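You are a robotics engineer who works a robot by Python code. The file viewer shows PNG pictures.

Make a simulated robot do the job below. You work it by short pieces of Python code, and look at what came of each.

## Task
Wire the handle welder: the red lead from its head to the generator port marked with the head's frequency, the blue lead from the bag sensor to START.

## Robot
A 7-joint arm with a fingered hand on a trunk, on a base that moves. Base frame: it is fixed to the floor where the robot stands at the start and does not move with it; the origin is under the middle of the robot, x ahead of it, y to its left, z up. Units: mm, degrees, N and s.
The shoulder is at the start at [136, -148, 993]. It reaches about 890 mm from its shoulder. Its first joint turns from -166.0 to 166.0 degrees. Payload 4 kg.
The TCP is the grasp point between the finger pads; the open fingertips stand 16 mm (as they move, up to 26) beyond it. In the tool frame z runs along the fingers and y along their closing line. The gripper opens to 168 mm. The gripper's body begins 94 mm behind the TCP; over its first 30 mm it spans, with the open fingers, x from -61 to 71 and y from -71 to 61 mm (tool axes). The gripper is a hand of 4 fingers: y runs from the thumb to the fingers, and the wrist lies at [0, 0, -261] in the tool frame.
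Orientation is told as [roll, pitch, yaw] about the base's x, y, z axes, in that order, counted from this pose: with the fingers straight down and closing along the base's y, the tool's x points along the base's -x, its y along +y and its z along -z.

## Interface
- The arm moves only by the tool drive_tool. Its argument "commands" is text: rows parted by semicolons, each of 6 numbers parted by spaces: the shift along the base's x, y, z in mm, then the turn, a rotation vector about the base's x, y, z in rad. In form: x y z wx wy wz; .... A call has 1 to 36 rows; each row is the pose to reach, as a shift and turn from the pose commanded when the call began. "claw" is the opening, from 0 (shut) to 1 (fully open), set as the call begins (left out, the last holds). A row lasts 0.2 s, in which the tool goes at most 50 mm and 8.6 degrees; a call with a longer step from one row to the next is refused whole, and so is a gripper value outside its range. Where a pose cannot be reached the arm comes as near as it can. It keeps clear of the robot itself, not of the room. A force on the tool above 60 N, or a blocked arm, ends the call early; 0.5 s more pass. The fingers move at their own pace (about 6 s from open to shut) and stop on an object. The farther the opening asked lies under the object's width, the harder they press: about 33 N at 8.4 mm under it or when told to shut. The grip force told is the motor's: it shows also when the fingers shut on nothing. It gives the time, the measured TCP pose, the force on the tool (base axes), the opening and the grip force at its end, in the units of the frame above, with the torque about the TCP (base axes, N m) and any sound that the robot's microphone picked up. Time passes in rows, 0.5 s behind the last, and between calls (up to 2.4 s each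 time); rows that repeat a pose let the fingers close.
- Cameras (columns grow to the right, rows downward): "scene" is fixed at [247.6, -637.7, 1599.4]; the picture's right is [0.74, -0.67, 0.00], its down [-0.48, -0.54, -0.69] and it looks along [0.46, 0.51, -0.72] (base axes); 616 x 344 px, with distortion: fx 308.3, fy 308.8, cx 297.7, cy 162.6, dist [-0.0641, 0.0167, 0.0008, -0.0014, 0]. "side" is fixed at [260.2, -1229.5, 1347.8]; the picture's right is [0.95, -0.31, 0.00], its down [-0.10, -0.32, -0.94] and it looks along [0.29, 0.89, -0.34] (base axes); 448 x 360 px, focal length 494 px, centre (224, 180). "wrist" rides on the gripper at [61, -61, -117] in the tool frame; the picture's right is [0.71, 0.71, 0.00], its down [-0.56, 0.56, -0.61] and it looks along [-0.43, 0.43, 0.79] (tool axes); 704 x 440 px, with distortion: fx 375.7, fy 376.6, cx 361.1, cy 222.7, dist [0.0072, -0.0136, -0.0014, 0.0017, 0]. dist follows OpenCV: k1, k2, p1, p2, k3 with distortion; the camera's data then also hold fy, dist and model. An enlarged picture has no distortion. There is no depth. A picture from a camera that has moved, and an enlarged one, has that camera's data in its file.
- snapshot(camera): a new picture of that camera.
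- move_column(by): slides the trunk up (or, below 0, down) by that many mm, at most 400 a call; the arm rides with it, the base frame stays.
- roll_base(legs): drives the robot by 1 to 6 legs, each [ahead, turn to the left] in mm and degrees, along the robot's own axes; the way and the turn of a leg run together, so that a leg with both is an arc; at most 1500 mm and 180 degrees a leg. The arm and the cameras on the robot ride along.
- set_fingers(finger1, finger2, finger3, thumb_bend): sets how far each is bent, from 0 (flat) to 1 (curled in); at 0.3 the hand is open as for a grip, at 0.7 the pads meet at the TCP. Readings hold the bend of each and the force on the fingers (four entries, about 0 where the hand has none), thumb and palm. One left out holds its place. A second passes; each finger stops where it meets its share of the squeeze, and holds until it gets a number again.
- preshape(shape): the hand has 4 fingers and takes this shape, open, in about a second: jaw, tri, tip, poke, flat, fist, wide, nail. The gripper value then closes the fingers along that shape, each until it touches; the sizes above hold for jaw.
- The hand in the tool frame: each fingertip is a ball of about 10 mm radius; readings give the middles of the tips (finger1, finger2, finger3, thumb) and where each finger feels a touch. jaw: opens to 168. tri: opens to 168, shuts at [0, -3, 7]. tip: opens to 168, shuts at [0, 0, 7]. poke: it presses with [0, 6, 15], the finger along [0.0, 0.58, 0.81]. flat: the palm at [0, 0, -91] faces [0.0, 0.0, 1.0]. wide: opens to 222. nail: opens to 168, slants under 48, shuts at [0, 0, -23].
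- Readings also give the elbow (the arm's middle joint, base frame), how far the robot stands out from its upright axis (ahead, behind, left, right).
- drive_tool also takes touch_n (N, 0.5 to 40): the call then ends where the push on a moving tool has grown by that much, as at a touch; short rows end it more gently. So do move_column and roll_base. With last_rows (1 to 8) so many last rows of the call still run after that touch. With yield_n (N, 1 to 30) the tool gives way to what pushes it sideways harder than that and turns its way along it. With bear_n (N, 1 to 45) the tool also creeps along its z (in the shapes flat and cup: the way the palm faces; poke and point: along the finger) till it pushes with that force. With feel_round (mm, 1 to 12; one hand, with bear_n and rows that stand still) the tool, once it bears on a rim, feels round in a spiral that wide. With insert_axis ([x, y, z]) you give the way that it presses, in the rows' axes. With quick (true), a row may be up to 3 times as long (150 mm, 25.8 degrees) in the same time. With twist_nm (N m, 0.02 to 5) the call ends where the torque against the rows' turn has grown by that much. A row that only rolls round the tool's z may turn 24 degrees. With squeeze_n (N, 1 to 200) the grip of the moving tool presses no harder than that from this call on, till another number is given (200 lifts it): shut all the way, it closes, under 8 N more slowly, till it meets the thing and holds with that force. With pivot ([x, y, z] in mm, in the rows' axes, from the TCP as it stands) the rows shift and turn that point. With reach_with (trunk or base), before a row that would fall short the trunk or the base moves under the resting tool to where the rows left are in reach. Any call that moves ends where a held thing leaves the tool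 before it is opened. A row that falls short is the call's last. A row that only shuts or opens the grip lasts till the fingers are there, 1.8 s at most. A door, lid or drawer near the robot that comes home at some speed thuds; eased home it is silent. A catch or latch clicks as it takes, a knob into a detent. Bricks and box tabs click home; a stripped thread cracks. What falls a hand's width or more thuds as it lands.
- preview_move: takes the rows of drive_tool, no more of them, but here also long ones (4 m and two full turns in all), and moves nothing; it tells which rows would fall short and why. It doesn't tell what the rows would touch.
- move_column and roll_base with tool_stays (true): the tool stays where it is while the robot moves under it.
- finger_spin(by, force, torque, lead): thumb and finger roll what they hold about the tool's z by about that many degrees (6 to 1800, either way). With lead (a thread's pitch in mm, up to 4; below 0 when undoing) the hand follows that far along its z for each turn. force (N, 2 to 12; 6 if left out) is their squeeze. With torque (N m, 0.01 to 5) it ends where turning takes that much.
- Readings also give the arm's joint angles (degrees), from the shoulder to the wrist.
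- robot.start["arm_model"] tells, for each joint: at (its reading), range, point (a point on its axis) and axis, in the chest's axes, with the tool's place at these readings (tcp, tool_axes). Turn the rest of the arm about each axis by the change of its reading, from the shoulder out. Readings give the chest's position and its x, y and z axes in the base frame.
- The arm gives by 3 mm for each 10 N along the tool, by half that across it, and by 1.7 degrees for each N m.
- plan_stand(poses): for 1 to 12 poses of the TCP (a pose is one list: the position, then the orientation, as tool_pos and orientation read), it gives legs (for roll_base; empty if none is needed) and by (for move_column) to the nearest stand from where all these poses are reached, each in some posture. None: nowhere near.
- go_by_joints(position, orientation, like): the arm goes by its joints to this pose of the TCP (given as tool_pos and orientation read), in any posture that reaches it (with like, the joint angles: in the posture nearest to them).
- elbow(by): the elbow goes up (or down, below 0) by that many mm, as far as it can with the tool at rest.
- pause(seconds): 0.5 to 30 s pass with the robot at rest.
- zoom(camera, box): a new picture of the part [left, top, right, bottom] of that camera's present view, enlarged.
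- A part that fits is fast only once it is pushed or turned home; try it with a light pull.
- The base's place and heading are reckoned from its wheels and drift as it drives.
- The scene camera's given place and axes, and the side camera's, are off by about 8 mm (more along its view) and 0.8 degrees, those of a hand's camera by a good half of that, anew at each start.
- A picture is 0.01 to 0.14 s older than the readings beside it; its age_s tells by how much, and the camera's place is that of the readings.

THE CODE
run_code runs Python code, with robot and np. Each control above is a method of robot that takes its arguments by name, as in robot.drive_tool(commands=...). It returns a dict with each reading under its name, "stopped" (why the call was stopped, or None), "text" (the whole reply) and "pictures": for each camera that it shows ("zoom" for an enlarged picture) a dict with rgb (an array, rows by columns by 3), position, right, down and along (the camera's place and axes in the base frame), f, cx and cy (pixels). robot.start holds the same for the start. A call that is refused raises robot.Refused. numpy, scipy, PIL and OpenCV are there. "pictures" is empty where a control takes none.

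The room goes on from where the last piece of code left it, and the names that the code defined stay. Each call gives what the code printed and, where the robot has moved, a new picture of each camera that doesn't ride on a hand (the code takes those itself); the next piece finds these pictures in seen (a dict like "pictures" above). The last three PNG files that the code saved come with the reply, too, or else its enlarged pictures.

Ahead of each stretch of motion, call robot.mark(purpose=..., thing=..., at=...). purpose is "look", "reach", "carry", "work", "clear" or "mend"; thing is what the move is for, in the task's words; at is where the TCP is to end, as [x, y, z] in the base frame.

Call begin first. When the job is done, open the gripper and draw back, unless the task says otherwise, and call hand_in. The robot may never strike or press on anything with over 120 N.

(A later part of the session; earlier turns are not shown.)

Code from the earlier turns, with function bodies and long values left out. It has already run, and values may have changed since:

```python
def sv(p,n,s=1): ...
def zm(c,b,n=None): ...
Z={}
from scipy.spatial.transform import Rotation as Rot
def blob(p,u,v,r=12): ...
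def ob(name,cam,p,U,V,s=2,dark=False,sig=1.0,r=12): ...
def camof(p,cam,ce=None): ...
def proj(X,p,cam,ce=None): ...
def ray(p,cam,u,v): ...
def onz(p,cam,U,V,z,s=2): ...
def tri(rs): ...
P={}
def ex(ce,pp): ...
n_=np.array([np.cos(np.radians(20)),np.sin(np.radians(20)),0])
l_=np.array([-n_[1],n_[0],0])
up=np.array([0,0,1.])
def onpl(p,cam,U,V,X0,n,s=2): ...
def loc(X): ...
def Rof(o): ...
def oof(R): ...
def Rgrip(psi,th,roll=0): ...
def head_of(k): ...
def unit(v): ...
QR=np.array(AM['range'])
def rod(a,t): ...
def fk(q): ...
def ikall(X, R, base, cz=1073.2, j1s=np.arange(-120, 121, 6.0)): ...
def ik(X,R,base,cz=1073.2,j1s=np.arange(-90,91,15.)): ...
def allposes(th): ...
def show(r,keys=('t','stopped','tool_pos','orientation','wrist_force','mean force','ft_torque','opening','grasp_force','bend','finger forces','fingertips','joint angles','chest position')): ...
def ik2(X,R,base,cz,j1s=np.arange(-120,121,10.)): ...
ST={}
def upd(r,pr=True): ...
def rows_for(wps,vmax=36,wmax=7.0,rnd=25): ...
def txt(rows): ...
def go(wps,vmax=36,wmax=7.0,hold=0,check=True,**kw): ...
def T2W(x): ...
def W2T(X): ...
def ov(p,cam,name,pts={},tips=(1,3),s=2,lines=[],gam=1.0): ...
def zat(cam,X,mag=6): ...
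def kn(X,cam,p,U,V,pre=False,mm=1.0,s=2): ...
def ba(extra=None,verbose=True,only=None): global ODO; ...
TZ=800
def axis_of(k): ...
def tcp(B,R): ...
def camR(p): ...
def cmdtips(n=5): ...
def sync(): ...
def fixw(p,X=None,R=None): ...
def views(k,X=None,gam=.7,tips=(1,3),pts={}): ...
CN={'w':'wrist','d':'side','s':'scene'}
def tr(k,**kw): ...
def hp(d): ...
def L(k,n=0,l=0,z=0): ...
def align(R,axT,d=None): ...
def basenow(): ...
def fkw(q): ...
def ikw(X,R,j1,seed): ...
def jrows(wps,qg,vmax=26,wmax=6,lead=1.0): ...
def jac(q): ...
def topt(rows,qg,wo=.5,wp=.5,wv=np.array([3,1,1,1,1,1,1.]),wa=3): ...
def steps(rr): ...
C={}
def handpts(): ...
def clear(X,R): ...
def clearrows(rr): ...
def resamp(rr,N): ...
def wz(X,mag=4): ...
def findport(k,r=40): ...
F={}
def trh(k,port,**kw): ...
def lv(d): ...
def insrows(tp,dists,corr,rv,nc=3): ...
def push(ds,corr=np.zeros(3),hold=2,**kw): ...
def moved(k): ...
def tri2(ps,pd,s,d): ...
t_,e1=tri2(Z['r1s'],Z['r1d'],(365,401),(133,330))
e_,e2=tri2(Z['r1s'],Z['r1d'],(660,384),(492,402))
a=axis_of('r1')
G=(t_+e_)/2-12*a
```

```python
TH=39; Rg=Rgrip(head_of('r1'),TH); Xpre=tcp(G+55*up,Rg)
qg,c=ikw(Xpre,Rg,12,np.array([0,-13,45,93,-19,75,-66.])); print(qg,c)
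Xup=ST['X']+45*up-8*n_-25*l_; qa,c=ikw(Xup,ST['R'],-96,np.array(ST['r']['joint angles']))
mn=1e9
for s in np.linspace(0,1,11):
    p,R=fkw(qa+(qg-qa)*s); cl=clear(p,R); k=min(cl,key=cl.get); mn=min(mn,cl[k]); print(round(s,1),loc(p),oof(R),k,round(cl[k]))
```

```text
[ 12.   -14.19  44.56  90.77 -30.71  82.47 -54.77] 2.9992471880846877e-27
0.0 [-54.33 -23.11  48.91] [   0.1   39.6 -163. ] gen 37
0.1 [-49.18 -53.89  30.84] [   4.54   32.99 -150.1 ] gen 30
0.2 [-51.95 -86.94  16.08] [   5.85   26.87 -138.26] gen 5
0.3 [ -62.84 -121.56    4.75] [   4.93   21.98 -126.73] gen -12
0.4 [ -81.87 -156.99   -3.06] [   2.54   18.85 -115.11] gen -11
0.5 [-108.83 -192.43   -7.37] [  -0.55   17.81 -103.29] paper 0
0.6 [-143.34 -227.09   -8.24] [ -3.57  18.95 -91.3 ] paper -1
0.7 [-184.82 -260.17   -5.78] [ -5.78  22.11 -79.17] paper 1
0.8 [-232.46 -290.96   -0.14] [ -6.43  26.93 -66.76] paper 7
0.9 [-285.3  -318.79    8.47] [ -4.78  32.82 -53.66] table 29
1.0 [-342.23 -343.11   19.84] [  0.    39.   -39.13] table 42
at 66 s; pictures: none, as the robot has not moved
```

```python
Xpre=tcp(G+95*up,Rg); qg,c=ikw(Xpre,Rg,8,qg); print(qg,c)
Xup=ST['X']+100*up-25*n_-70*l_; qa,c=ikw(Xup,ST['R'],-92,np.array(ST['r']['joint angles']))
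mn=min(min(clear(*fkw(qa+(qg-qa)*s)).values()) for s in np.linspace(0,1,21)); print(mn,qa)
if mn>25:
    robot.mark(purpose='clear',thing='red lead plug in the 35 kHz port',at=[float(x) for x in Xup])
    r=go([(ST['X']+28*up,None),(Xup,None)],25,6,squeeze_n=200)
    if r and not r['stopped']:
        robot.mark(purpose='reach',thing='second red lead plug',at=[float(x) for x in tcp(G+12*up,Rg)])
        upd(robot.go_by_joints(position=[float(x) for x in Xpre],orientation=[float(x) for x in oof(Rg)],like=[float(x) for x in qg])); print(sync())
        views('26',G+8*up,pts={k:P[k] for k in ('r1t','r1e')})
```

```text
[  8.    -6.31  41.62  88.62 -48.11  88.12 -40.19] 4.160497429540775e-26
44.20780620476629 [-92.    73.74   6.34 131.25 -20.98   7.39  65.42]
t: 68.6 | tool_pos: [707.2, 4.9, 944.2] | orientation: [0.1, 39.6, -163.0] | wrist_force: [0.2, -0.2, 0.3] | ft_torque: [-0.01, -0.03, 0.0] | opening: 115.9 | grasp_force: 0.0 | bend: [0.0, 0.63, 1.0, 0.63] | finger forces: [0.0, 0.0, 0.0, 0.1, 0.1, 0.0] | fingertips: [[126.8, 0.0, -15.6], [-0.3, 23.0, 6.5], [24.0, 0.2, -52.6], [-0.1, -24.5, 6.8]] | joint angles: [-89.0, 70.0, 5.0, 133.0, -20.4, 6.7, 65.7] | joints allow a turn about the tool's z of: [100.0, -240.0] | robot x, y, heading: [132.4, -90.2, -35.1] | chest position: [132.6, -91.9, 1072.3] | stops so far: 1
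t: 71.9 | tool_pos: [549.1, -347.4, 900.7] | orientation: [0.0, 39.0, -39.2] | wrist_force: [-0.1, -0.5, -0.2] | ft_torque: [-0.02, -0.02, 0.0] | opening: 115.9 | grasp_force: 0.1 | bend: [0.0, 0.63, 1.0, 0.63] | finger forces: [0.0, 0.0, 0.0, 0.0, 0.0, 0.0] | fingertips: [[126.8, 0.0, -15.6], [-0.3, 23.0, 6.5], [24.0, 0.2, -52.6], [-0.1, -24.5, 6.8]] | joint angles: [7.6, -5.8, 41.9, 88.4, -48.7, 88.1, -39.7] | robot x, y, heading: [132.4, -90.2, -35.1] | chest position: [132.6, -92.0, 1072.4] | stops so far: 1
[ 547.71 -346.16  900.37]
at 72 s; pictures: scene, side, a.png, b.png, c.png
```

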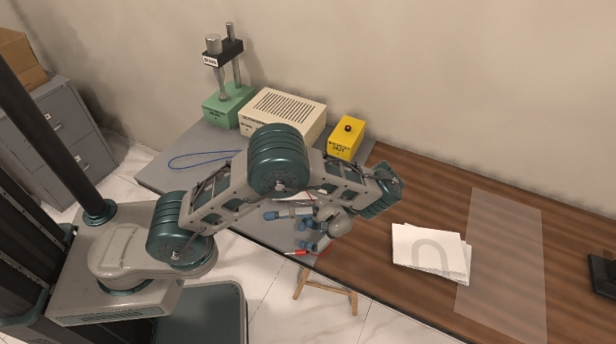

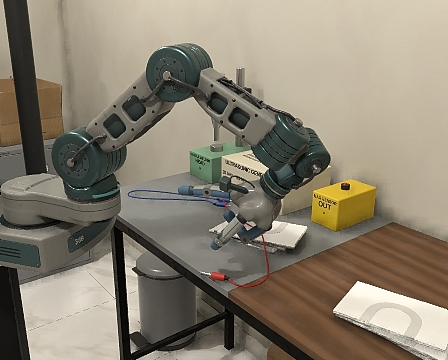

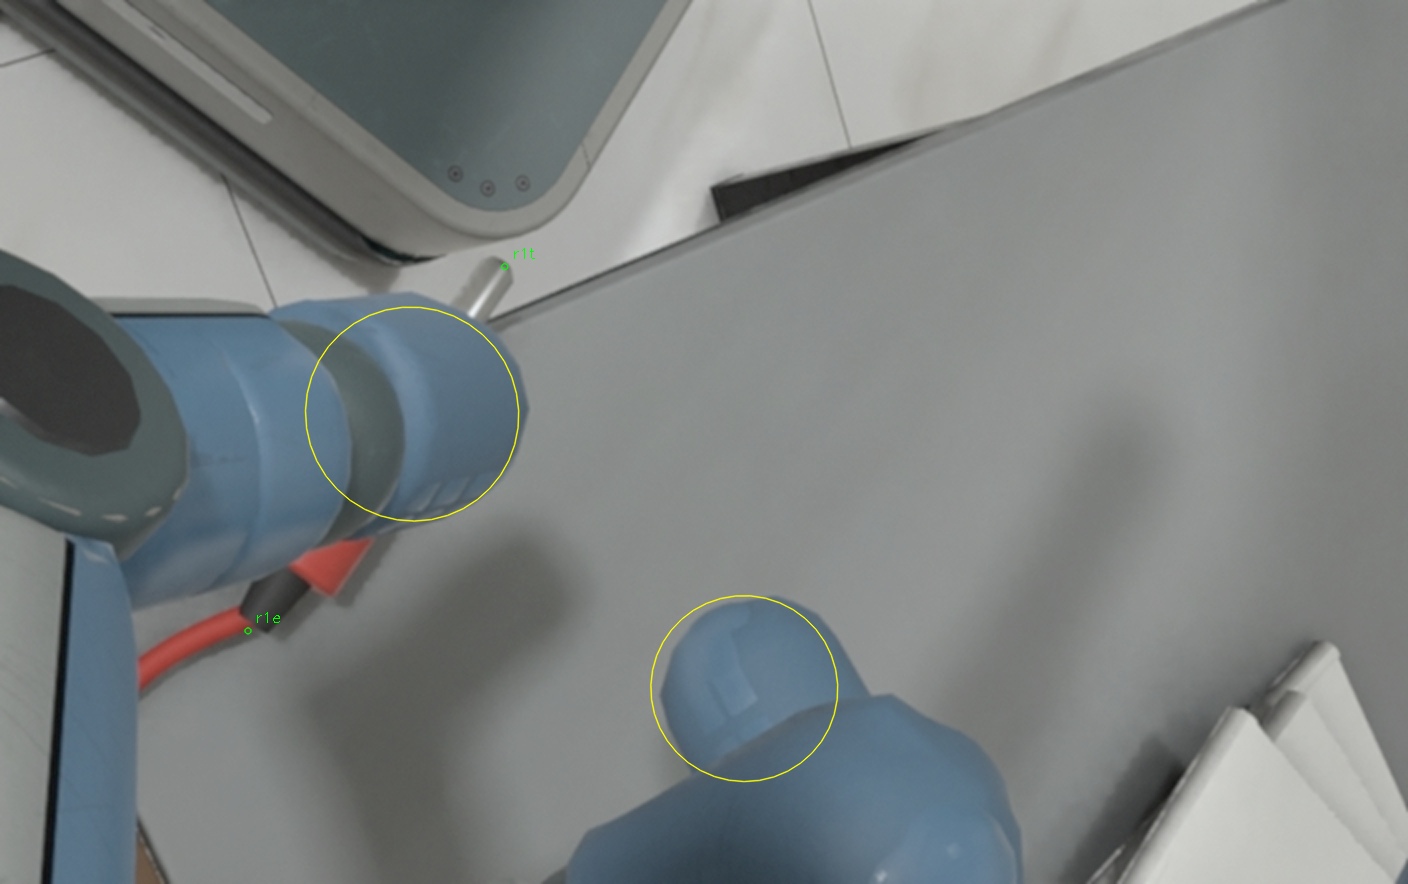

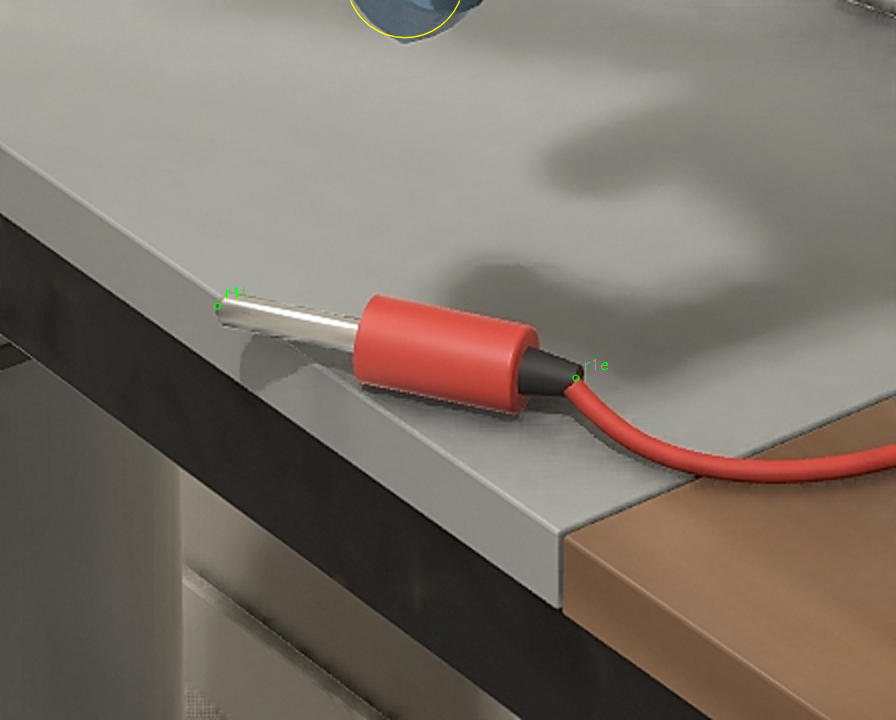

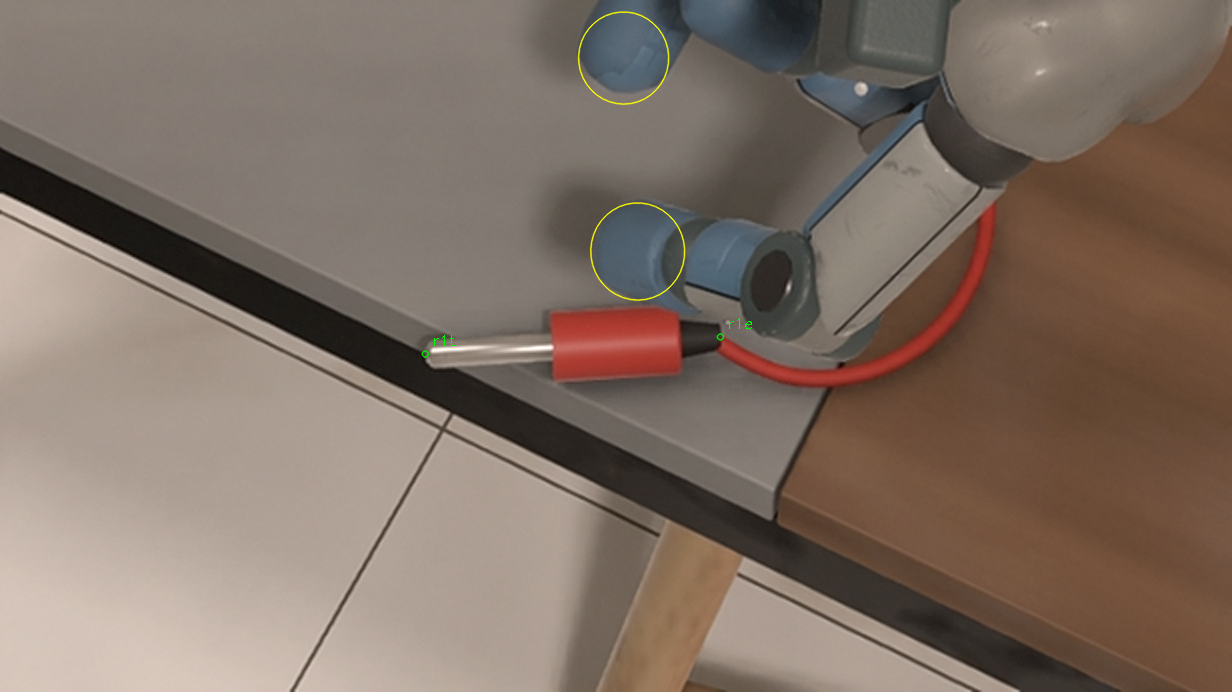

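```python
G=(t_+e_)/2-11.5*a; G[2]=TZ
r=go([(tcp(G+12.8*up,Rg),Rg)],14,4,squeeze_n=5); print(sync(),tcp(G+12.8*up,Rg))
views('27',G+8*up,pts={k:P[k] for k in ('r1t','r1e')})
```

```text
t: 74.0 | tool_pos: [547.7, -346.0, 818.4] | orientation: [-0.1, 39.0, -39.3] | wrist_force: [0.2, 0.2, -0.5] | ft_torque: [0.03, -0.02, 0.02] | opening: 115.9 | grasp_force: 0.1 | bend: [0.0, 0.63, 1.0, 0.63] | finger forces: [0.0, 0.0, 0.1, 0.0, 0.0, 0.0] | fingertips: [[126.8, 0.0, -15.6], [-0.3, 23.0, 6.5], [24.0, 0.2, -52.6], [-0.1, -24.5, 6.8]] | joint angles: [23.1, -28.7, 54.0, 83.6, -34.4, 79.3, -48.5] | joints allow a turn about the tool's z of: [340.0, -170.0] | robot x, y, heading: [132.4, -90.2, -35.1] | chest position: [132.6, -92.1, 1072.4] | stops so far: 1
[ 547.22 -346.35  818.17] [ 547.29 -346.28  818.24]
at 74 s; pictures: scene, side, a.png, b.png, c.png
```

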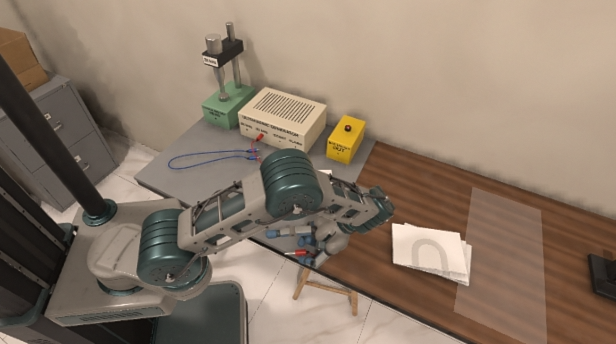

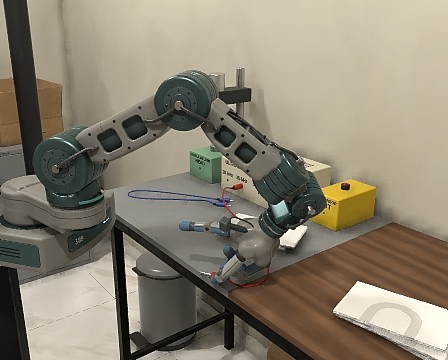

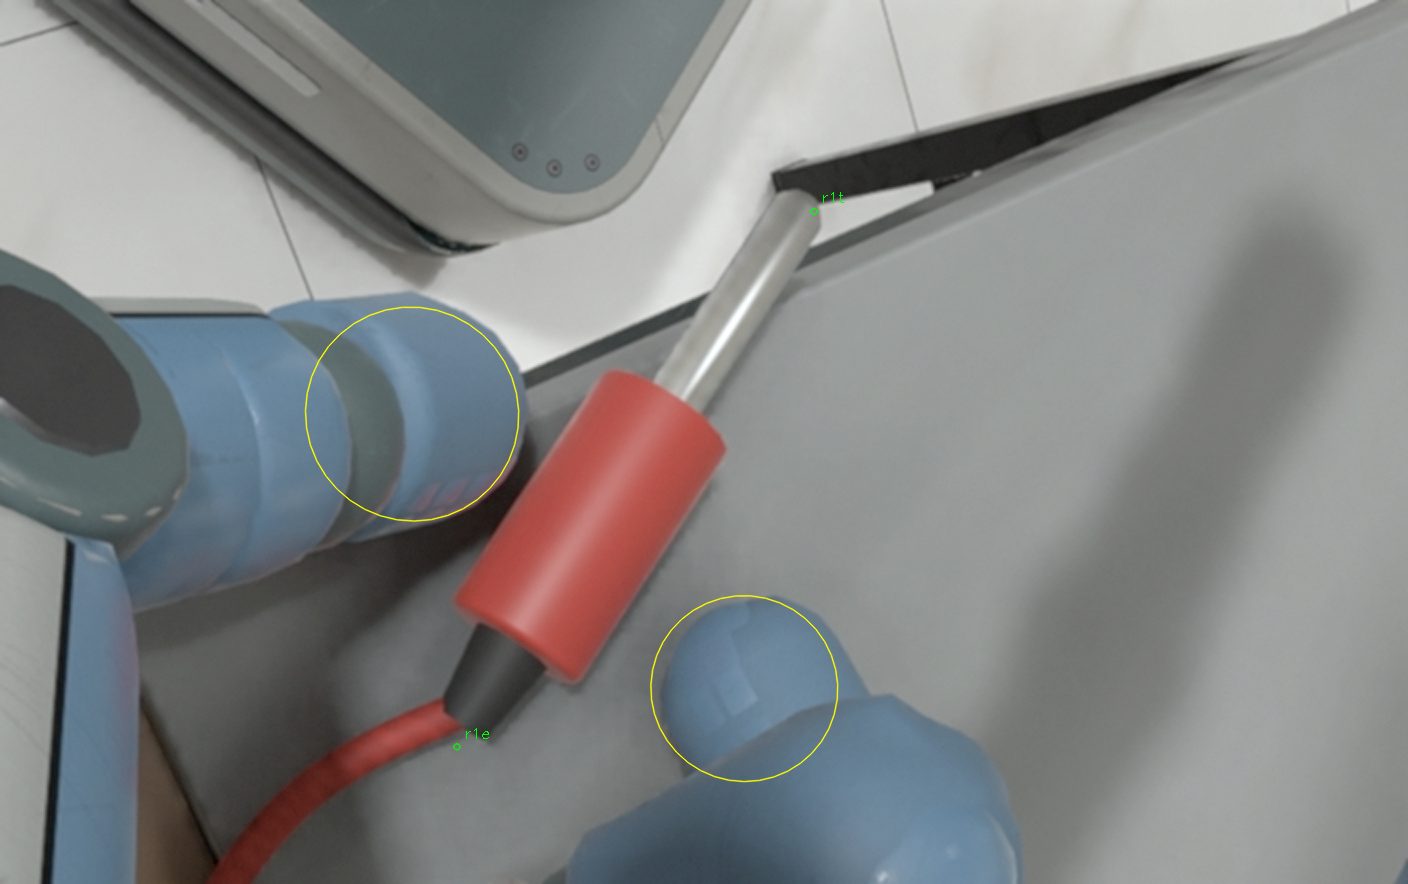

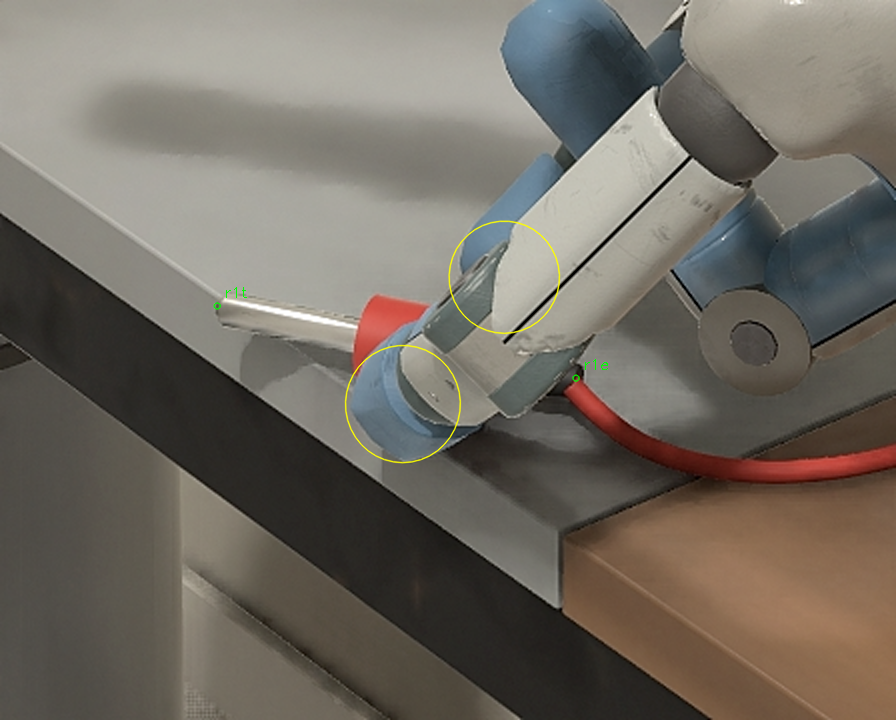

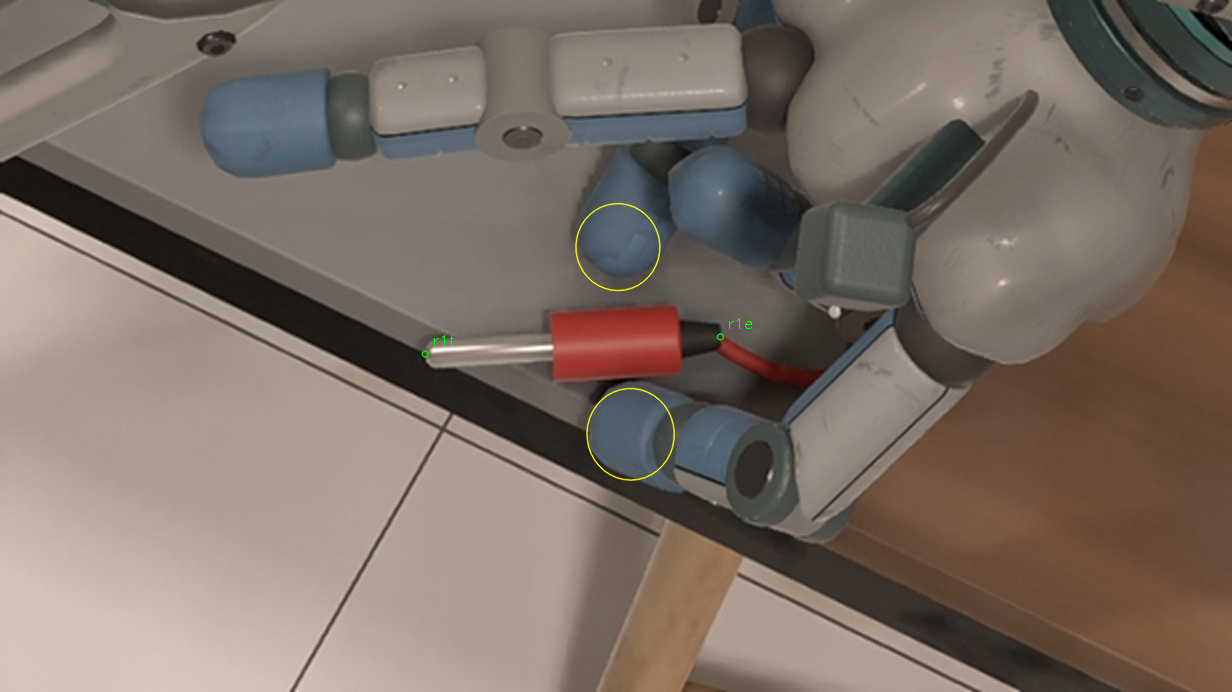

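```python
upd(robot.set_fingers(finger2=0.69,thumb_bend=0.69))
r=upd(robot.drive_tool(commands=txt([-.6*up]*5)))
if min(r['finger forces'][1],r['finger forces'][4])<1.5: r=upd(robot.pause(seconds=0.8))
robot.mark(purpose='carry',thing='second red lead plug to the HEAD port',at=[float(x) for x in P['head']-60*n_+11*up])
if min(r['finger forces'][1],r['finger forces'][4])>1.5:
    r=upd(robot.drive_tool(commands=txt([up*d+n_*max(0,d-8)*.5 for d in (1.5,4,8,14,22,30,37,42,45)])))
print(sync()); views('28')
```

```text
t: 75.2 | tool_pos: [547.7, -346.0, 818.5] | orientation: [-0.1, 39.0, -39.3] | wrist_force: [-0.3, -0.1, 0.5] | mean force: [0.02, -0.06, -0.13] | ft_torque: [0.0, -0.02, 0.0] | opening: 114.6 | grasp_force: 0.0 | bend: [0.0, 0.65, 1.0, 0.66] | finger forces: [0.1, 0.0, 0.0, 0.0, 0.0, 0.0] | fingertips: [[126.8, 0.0, -15.6], [0.0, 18.9, 6.8], [24.0, 0.2, -52.6], [0.4, -17.8, 6.9]] | joint angles: [23.1, -28.7, 54.0, 83.6, -34.4, 79.3, -48.5] | robot x, y, heading: [132.4, -90.2, -35.1] | chest position: [132.6, -92.1, 1072.4] | stops so far: 1
t: 76.5 | tool_pos: [547.6, -346.3, 818.9] | orientation: [-0.1, 39.0, -39.3] | wrist_force: [0.0, -0.3, 1.4] | mean force: [-0.06, -0.43, 0.72] | ft_torque: [0.01, 0.03, -0.01] | opening: 114.3 | grasp_force: 1.4 | bend: [0.0, 0.66, 1.0, 0.69] | finger forces: [0.1, 1.3, 0.1, 0.0, 2.1, 0.0] | fingertips: [[126.8, 0.0, -15.6], [0.2, 16.5, 7.0], [24.0, 0.2, -52.6], [0.1, -12.7, 8.1]] | touch: [-, [-1.7, 8.8, 8.7], -, [-1.1, -5.9, 10.5]] | joint angles: [23.1, -28.7, 54.0, 83.6, -34.4, 79.3, -48.4] | joints allow a turn about the tool's z of: [340.0, -170.0] | robot x, y, heading: [132.4, -90.2, -35.1] | chest position: [131.2, -91.6, 1074.0] | stops so far: 1
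t: 77.3 | tool_pos: [547.7, -346.2, 818.9] | orientation: [-0.1, 39.0, -39.3] | wrist_force: [-0.1, -0.5, 1.8] | mean force: [-0.16, -0.6, 1.77] | ft_torque: [0.0, 0.0, 0.0] | opening: 114.5 | grasp_force: 2.4 | bend: [0.0, 0.66, 1.0, 0.69] | finger forces: [0.1, 1.8, 0.1, 0.1, 2.4, 0.0] | fingertips: [[126.8, 0.0, -15.6], [1.0, 16.3, 7.7], [24.0, 0.2, -52.6], [0.0, -13.3, 6.1]] | touch: [-, [-3.1, 8.8, 9.7], -, [-1.8, -5.9, 9.7]] | joint angles: [23.0, -28.6, 53.9, 83.6, -34.5, 79.3, -48.4] | robot x, y, heading: [132.4, -90.2, -35.1] | chest position: [131.2, -91.6, 1074.0] | stops so far: 1
t: 79.6 | tool_pos: [566.0, -340.4, 862.8] | orientation: [-0.1, 39.2, -39.4] | wrist_force: [-0.1, -0.7, -0.3] | ft_torque: [-0.01, -0.02, -0.04] | opening: 114.5 | grasp_force: 1.5 | bend: [0.0, 0.66, 1.0, 0.69] | finger forces: [0.1, 1.3, 0.2, 0.0, 1.3, 0.0] | fingertips: [[126.8, 0.0, -15.6], [0.4, 17.5, 9.1], [24.0, 0.2, -52.6], [0.0, -13.3, 6.1]] | touch: [-, [-2.3, 9.8, 10.1], -, [-0.9, -6.0, 10.1]] | joint angles: [10.9, -12.8, 48.7, 84.0, -44.5, 84.7, -40.9] | joints allow a turn about the tool's z of: [330.0, -160.0] | robot x, y, heading: [132.4, -90.2, -35.1] | chest position: [131.3, -91.7, 1074.0] | stops so far: 1
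[ 564.6  -340.35  862.59]
at 80 s; pictures: scene, side, a.png, b.png, c.png
```

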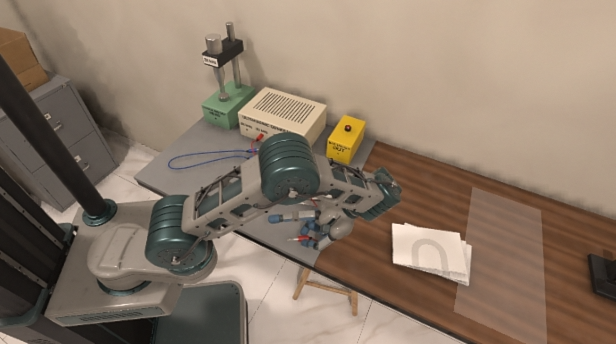

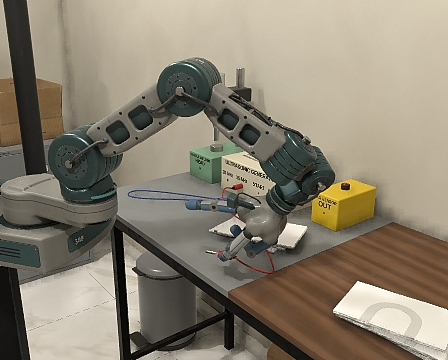

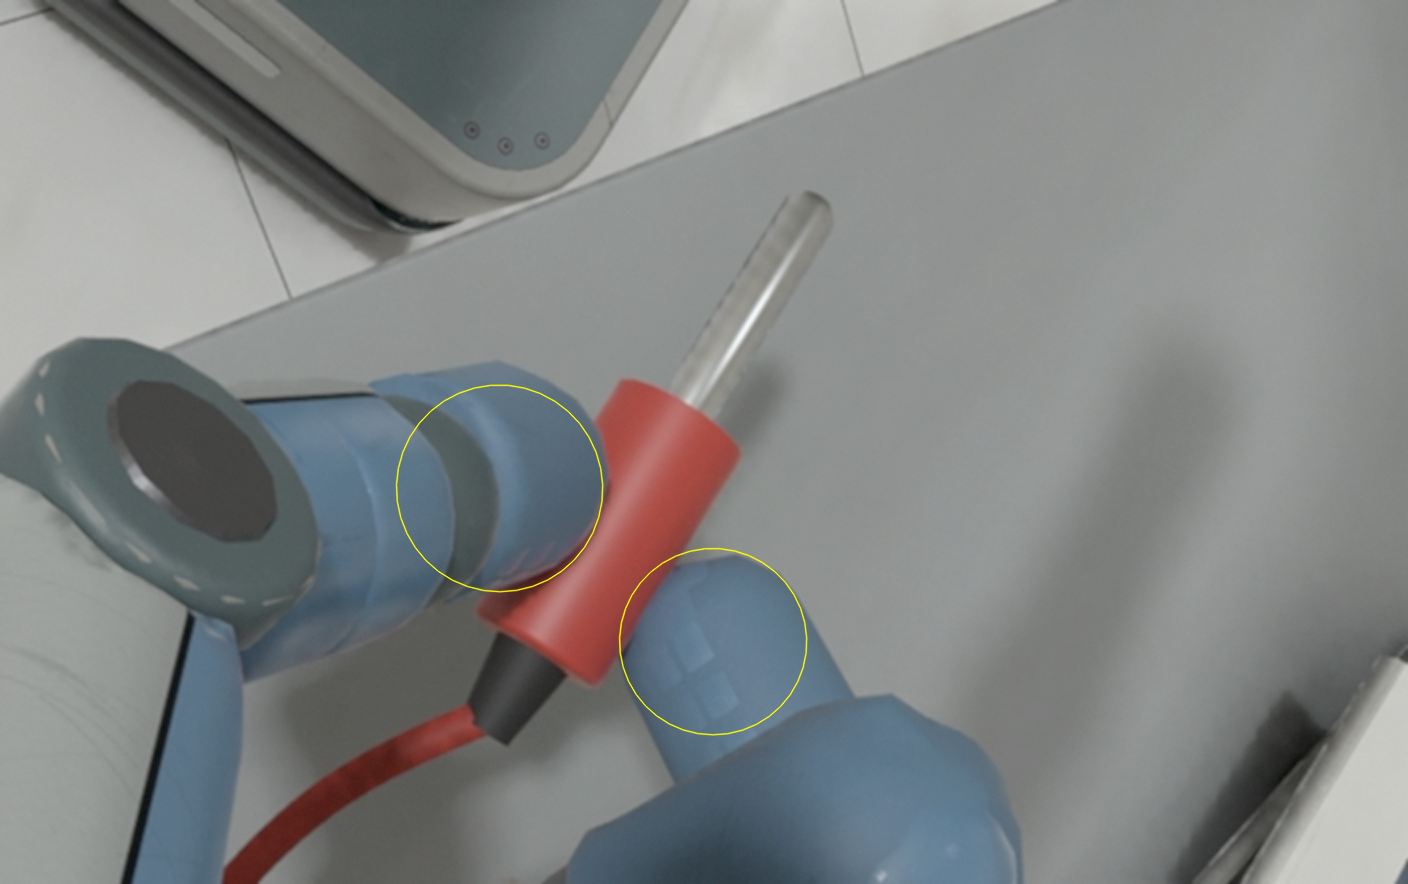

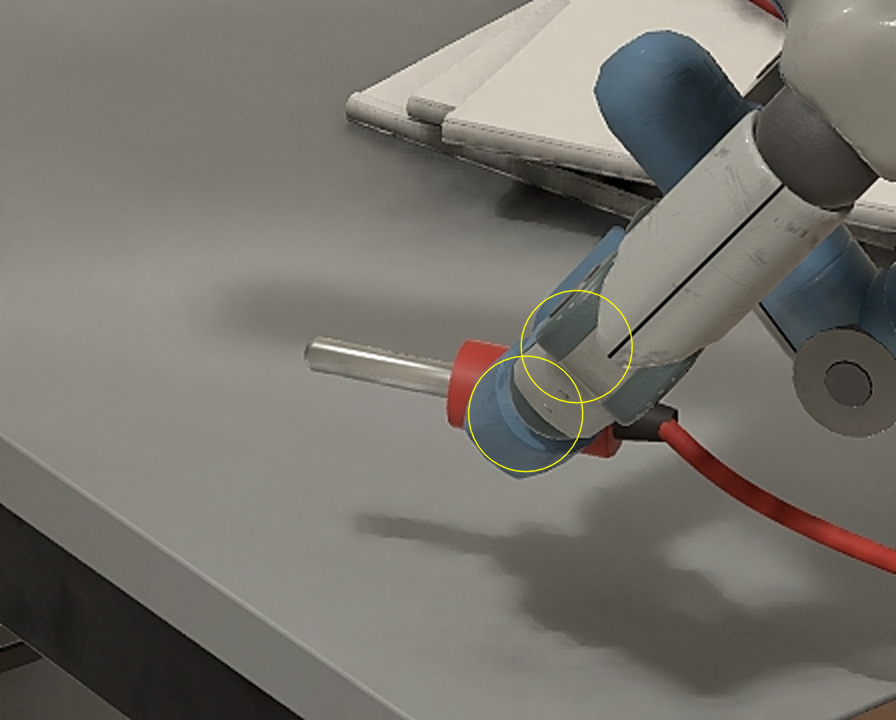

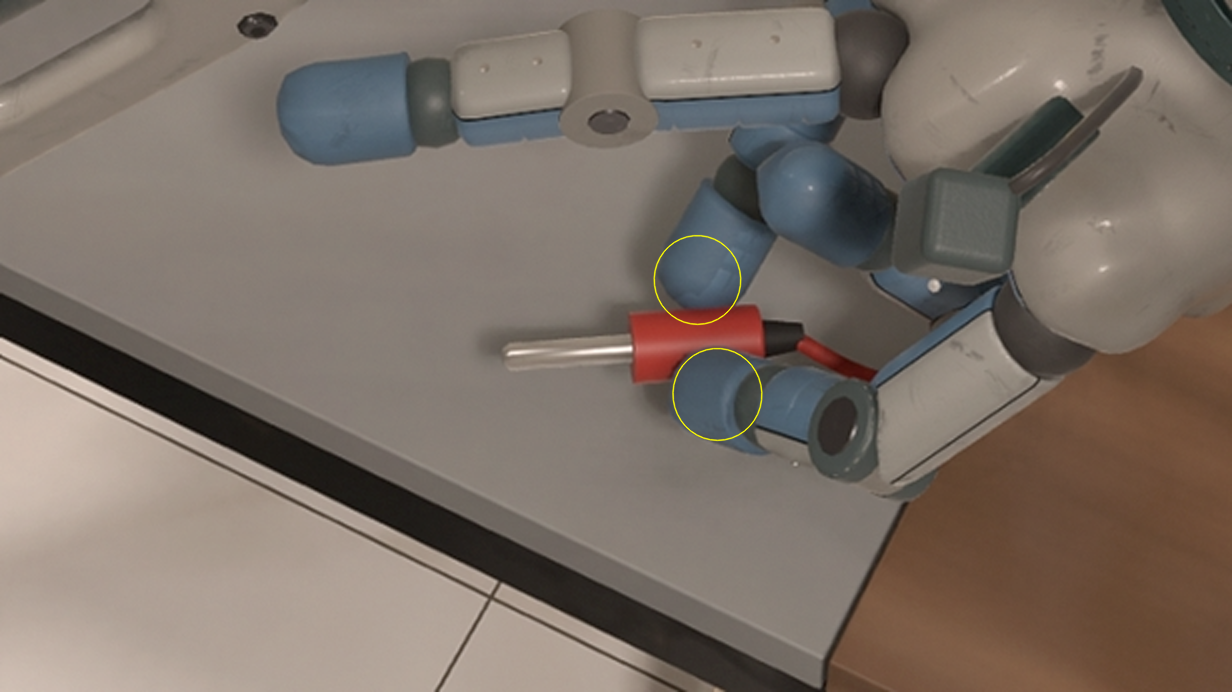

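```python
tp=tr('28',w=(816,199),d=(305,352),s=(503,356)); en=tr('28',w=(488,727),d=(670,426),s=(803,335)); print(hp(tp-en))
tipT=W2T(tp); axT=unit(W2T(tp)-W2T(en))
Ri=align(Rgrip(20,TH,-12),axT); Xi=L('head',-14)-Ri@tipT
wps=[(L('k35',-225,-120,35),Rgrip(92,TH)),(L('k35',-165,90,35),Rgrip(52,TH,-5)),(Xi-30*n_-12*l_+10*up,Rgrip(24,TH,-11)),(Xi,Ri)]
nom=rows_for(wps,26,6); qg,c=ikw(Xi,Ri,-10,np.array([0,-90,45,95,30,10,130.])); print(qg,c)
print(len(nom),clearrows(nom),robot.preview_move(commands=txt(nom))['text'].split('\n')[0][:250])
for wo,w1 in [(1.5,2),(.8,2)]:
    rr,Q=topt(nom,qg,wo=wo,wv=np.array([w1,1,1,1,1,1,1.])); C[wo,w1]=rr,Q
    dev=max(np.degrees((Rot.from_rotvec(b[3:])*Rot.from_rotvec(a[3:]).inv()).magnitude()) for a,b in zip(rr,nom))
    print(wo,w1,len(rr),np.array(steps(rr)),round(dev),clearrows(rr),robot.preview_move(commands=txt(rr))['text'].split('\n')[0][:250]); print(Q[::4].round(),Q[-1])
```

```text
[ 524.66 -307.56  854.34] [0.81, 0.15, 0.94] tool [34.83  0.05 39.05] loc [-350.51 -298.56   13.75]
[ 579.61 -347.99  851.46] [1.5, 0.54, 1.1] tool [-19.78   3.61  -1.77] loc [-312.71 -355.34   10.86]
(np.float64(143.65089447233333), np.float64(2.422159391237703), np.float64(68.27640211063745))
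[ -10.   -107.72   61.27   62.81   50.16   35.95  113.75] 4.5868165409300633e-26
27 {'table': 31, 'paper': 43, 'weld': 35, 'anvil': 23, 'horn': 26, 'horn2': 45} every row is in reach
1.5 2 27 [26.56  5.85] 4 {'table': 31, 'paper': 43, 'weld': 35, 'anvil': 23, 'horn': 26, 'horn2': 45} every row is in reach
[[  11.  -14.   48.   86.  -45.   83.  -39.]
 [  14.  -22.   39.  103.  -48.   64.  -19.]
 [  18.  -38.   28.  121.  -46.   39.    2.]
 [  18.  -61.   18.  134.  -35.   12.   30.]
 [  10.  -87.   13.  137.   -9.   -5.   71.]
 [  -5. -102.   25.  122.   22.    4.  110.]
 [ -22.  -97.   45.   93.   42.   24.  124.]] [-26.   -92.15  49.96  84.69  45.28  29.13 123.29]
0.8 2 27 [26.5   5.91] 9 {'table': 31, 'paper': 43, 'weld': 35, 'anvil': 23, 'horn': 26, 'horn2': 45} every row is in reach
[[ 11. -14.  48.  86. -45.  83. -39.]
 [ 13. -22.  38. 104. -47.  64. -20.]
 [ 16. -36.  27. 122. -44.  39.   3.]
 [ 14. -58.  16. 134. -32.  16.  33.]
 [  5. -82.  12. 135.  -9.   3.  71.]
 [ -9. -97.  23. 121.  20.  10. 107.]
 [-24. -94.  43.  95.  41.  24. 124.]] [-28.25 -89.86  48.63  87.33  44.73  28.12 124.34]
at 80 s; pictures: scene, side
```

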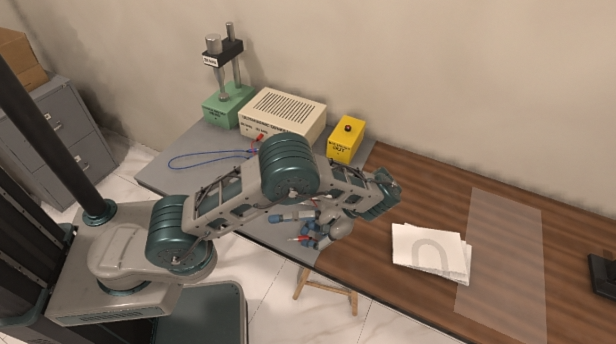

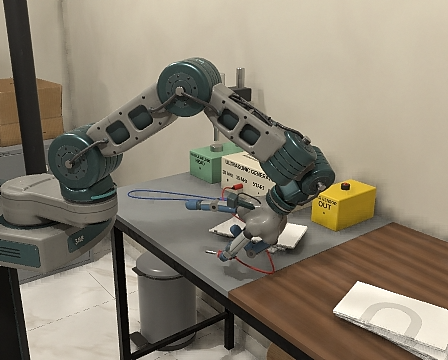

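```python
rr=C[1.5,2][0]
upd(robot.drive_tool(commands=txt(rr))); print(sync(),Xi); views('29',pts={'head':P['head']},tips=())
F['head',29]=findport('head'); ov(F['head',29][0],'wrist','c.png',tips=(),gam=.7)
```

```text
t: 84.4 | tool_pos: [586.5, 208.0, 867.2] | orientation: [11.1, 35.5, -137.6] | wrist_force: [-0.7, -0.3, -0.2] | ft_torque: [0.03, -0.03, 0.01] | opening: 114.1 | grasp_force: 0.1 | bend: [0.0, 0.68, 1.0, 0.69] | finger forces: [0.0, 0.1, 0.1, 0.0, 0.0, 0.0] | fingertips: [[126.8, 0.0, -15.6], [0.0, 13.4, 6.5], [24.0, 0.2, -52.6], [0.4, -12.1, 6.7]] | joint angles: [-21.8, -92.3, 26.5, 122.1, 30.0, 7.1, 119.9] | joints allow a turn about the tool's z of: [50.0, -290.0] | robot x, y, heading: [132.4, -90.2, -35.1] | chest position: [131.5, -91.9, 1074.3] | stops so far: 1 | stopped in row 23: the held thing left the tool; the commanded pose is now the measured one
[585.68 208.08 866.71] [614.64 278.71 850.44]
Traceback (most recent call last):
  File "code63", line 3, in <module>
    F['head',29]=findport('head'); ov(F['head',29][0],'wrist','c.png',tips=(),gam=.7)
                 ~~~~~~~~^^^^^^^^
  File "code38", line 6, in findport
    x0,y0=max(0,int(u)-r),max(0,int(v)-r); s=g[y0:int(v)+r,x0:int(u)+r]; j,i=np.unravel_index(s.argmin(),s.shape); uv=blob(q,i+x0,j+y0,r)
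                                                                                                                      ~~~~^^^^^^^^^^^^^^^
  File "code6", line 12, in blob
    assert l>0
           ^^^
AssertionError
at 84 s; pictures: scene, side, a.png, b.png, c.png
```

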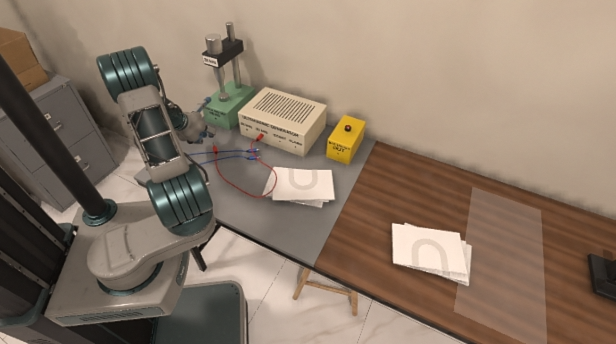

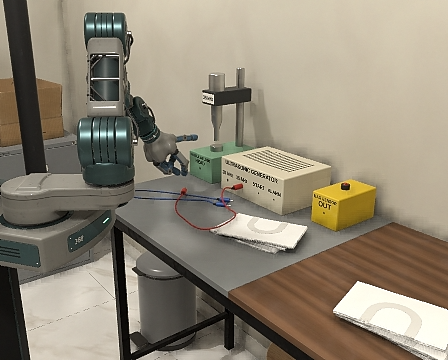

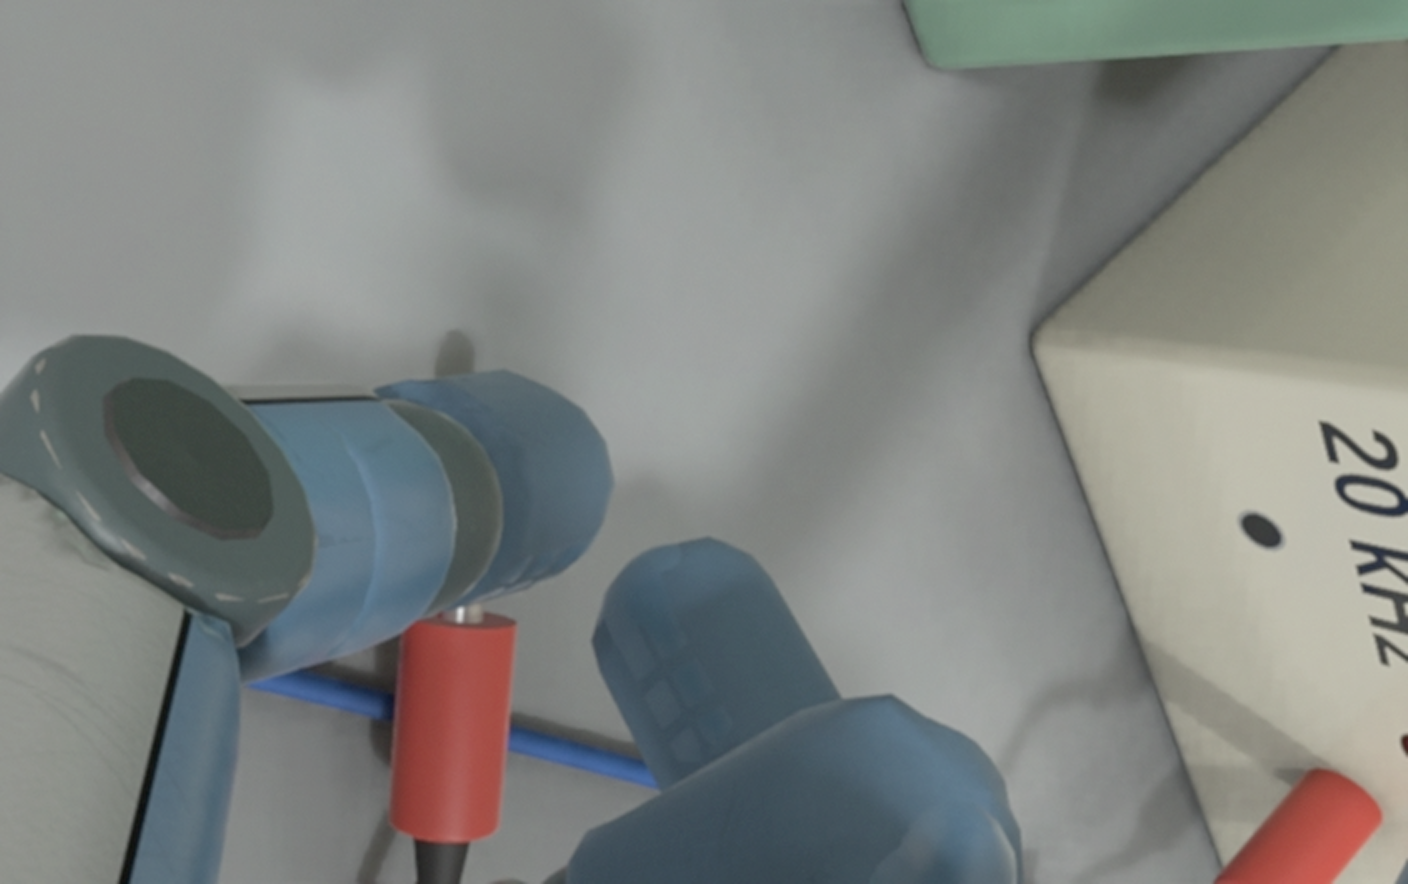

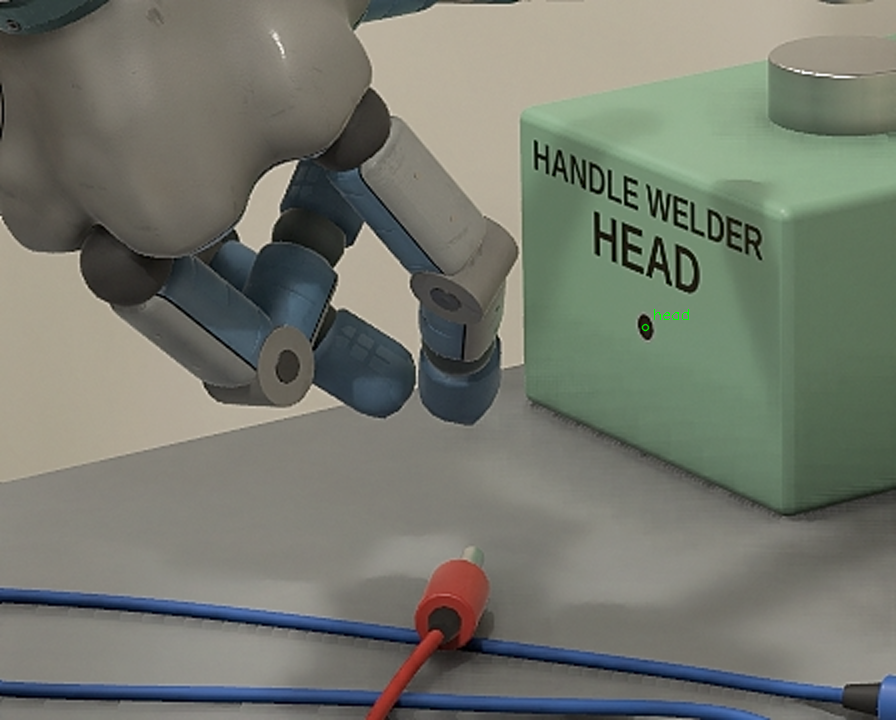

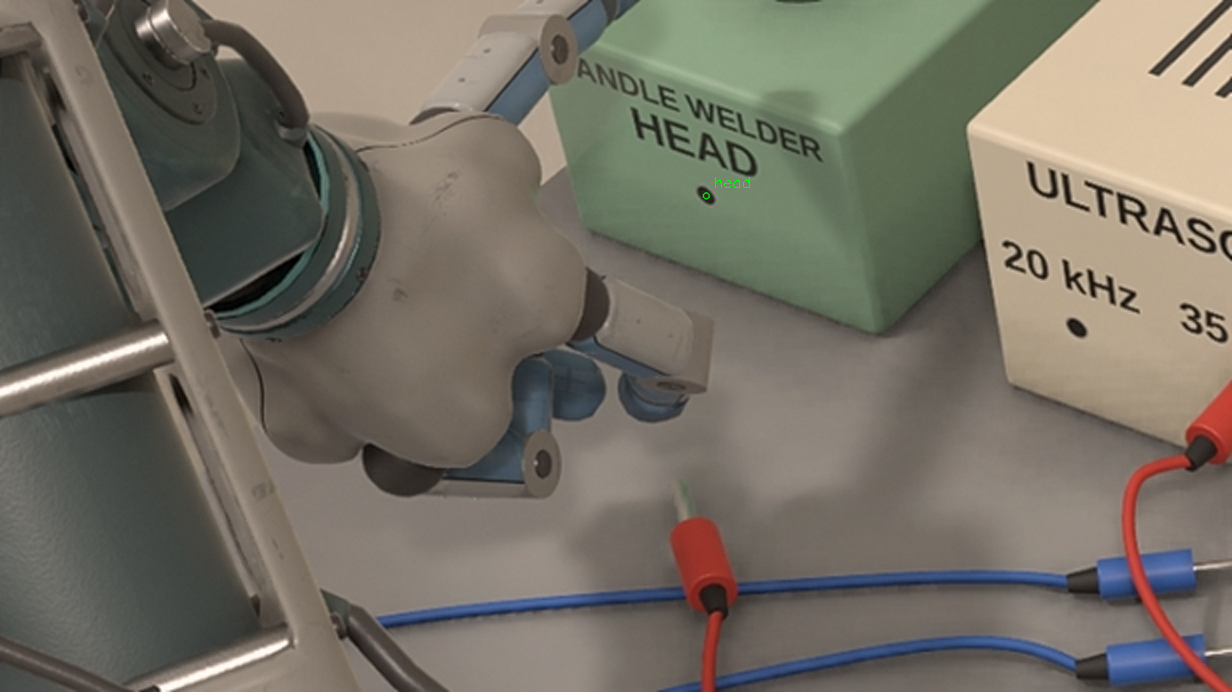

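```python
Xp=onz(Z['s29'],'scene',703,562,812); Z['w30']=wz(Xp,2.5); Z['d30']=zat('side',Xp,8); Z['s30']=zat('scene',Xp,8)
for c,n in zip('wds','abc'): ov(Z[c+'30'],CN[c],n+'.png',tips=(),gam=.8)
F['k20',29]=findport('k20')
```

```text
k20 [353.87 224.45] [333.07 209.91] on face l,z 2.27 -3.28 perp 3.97
at 84 s; pictures: a.png, b.png, c.png
```

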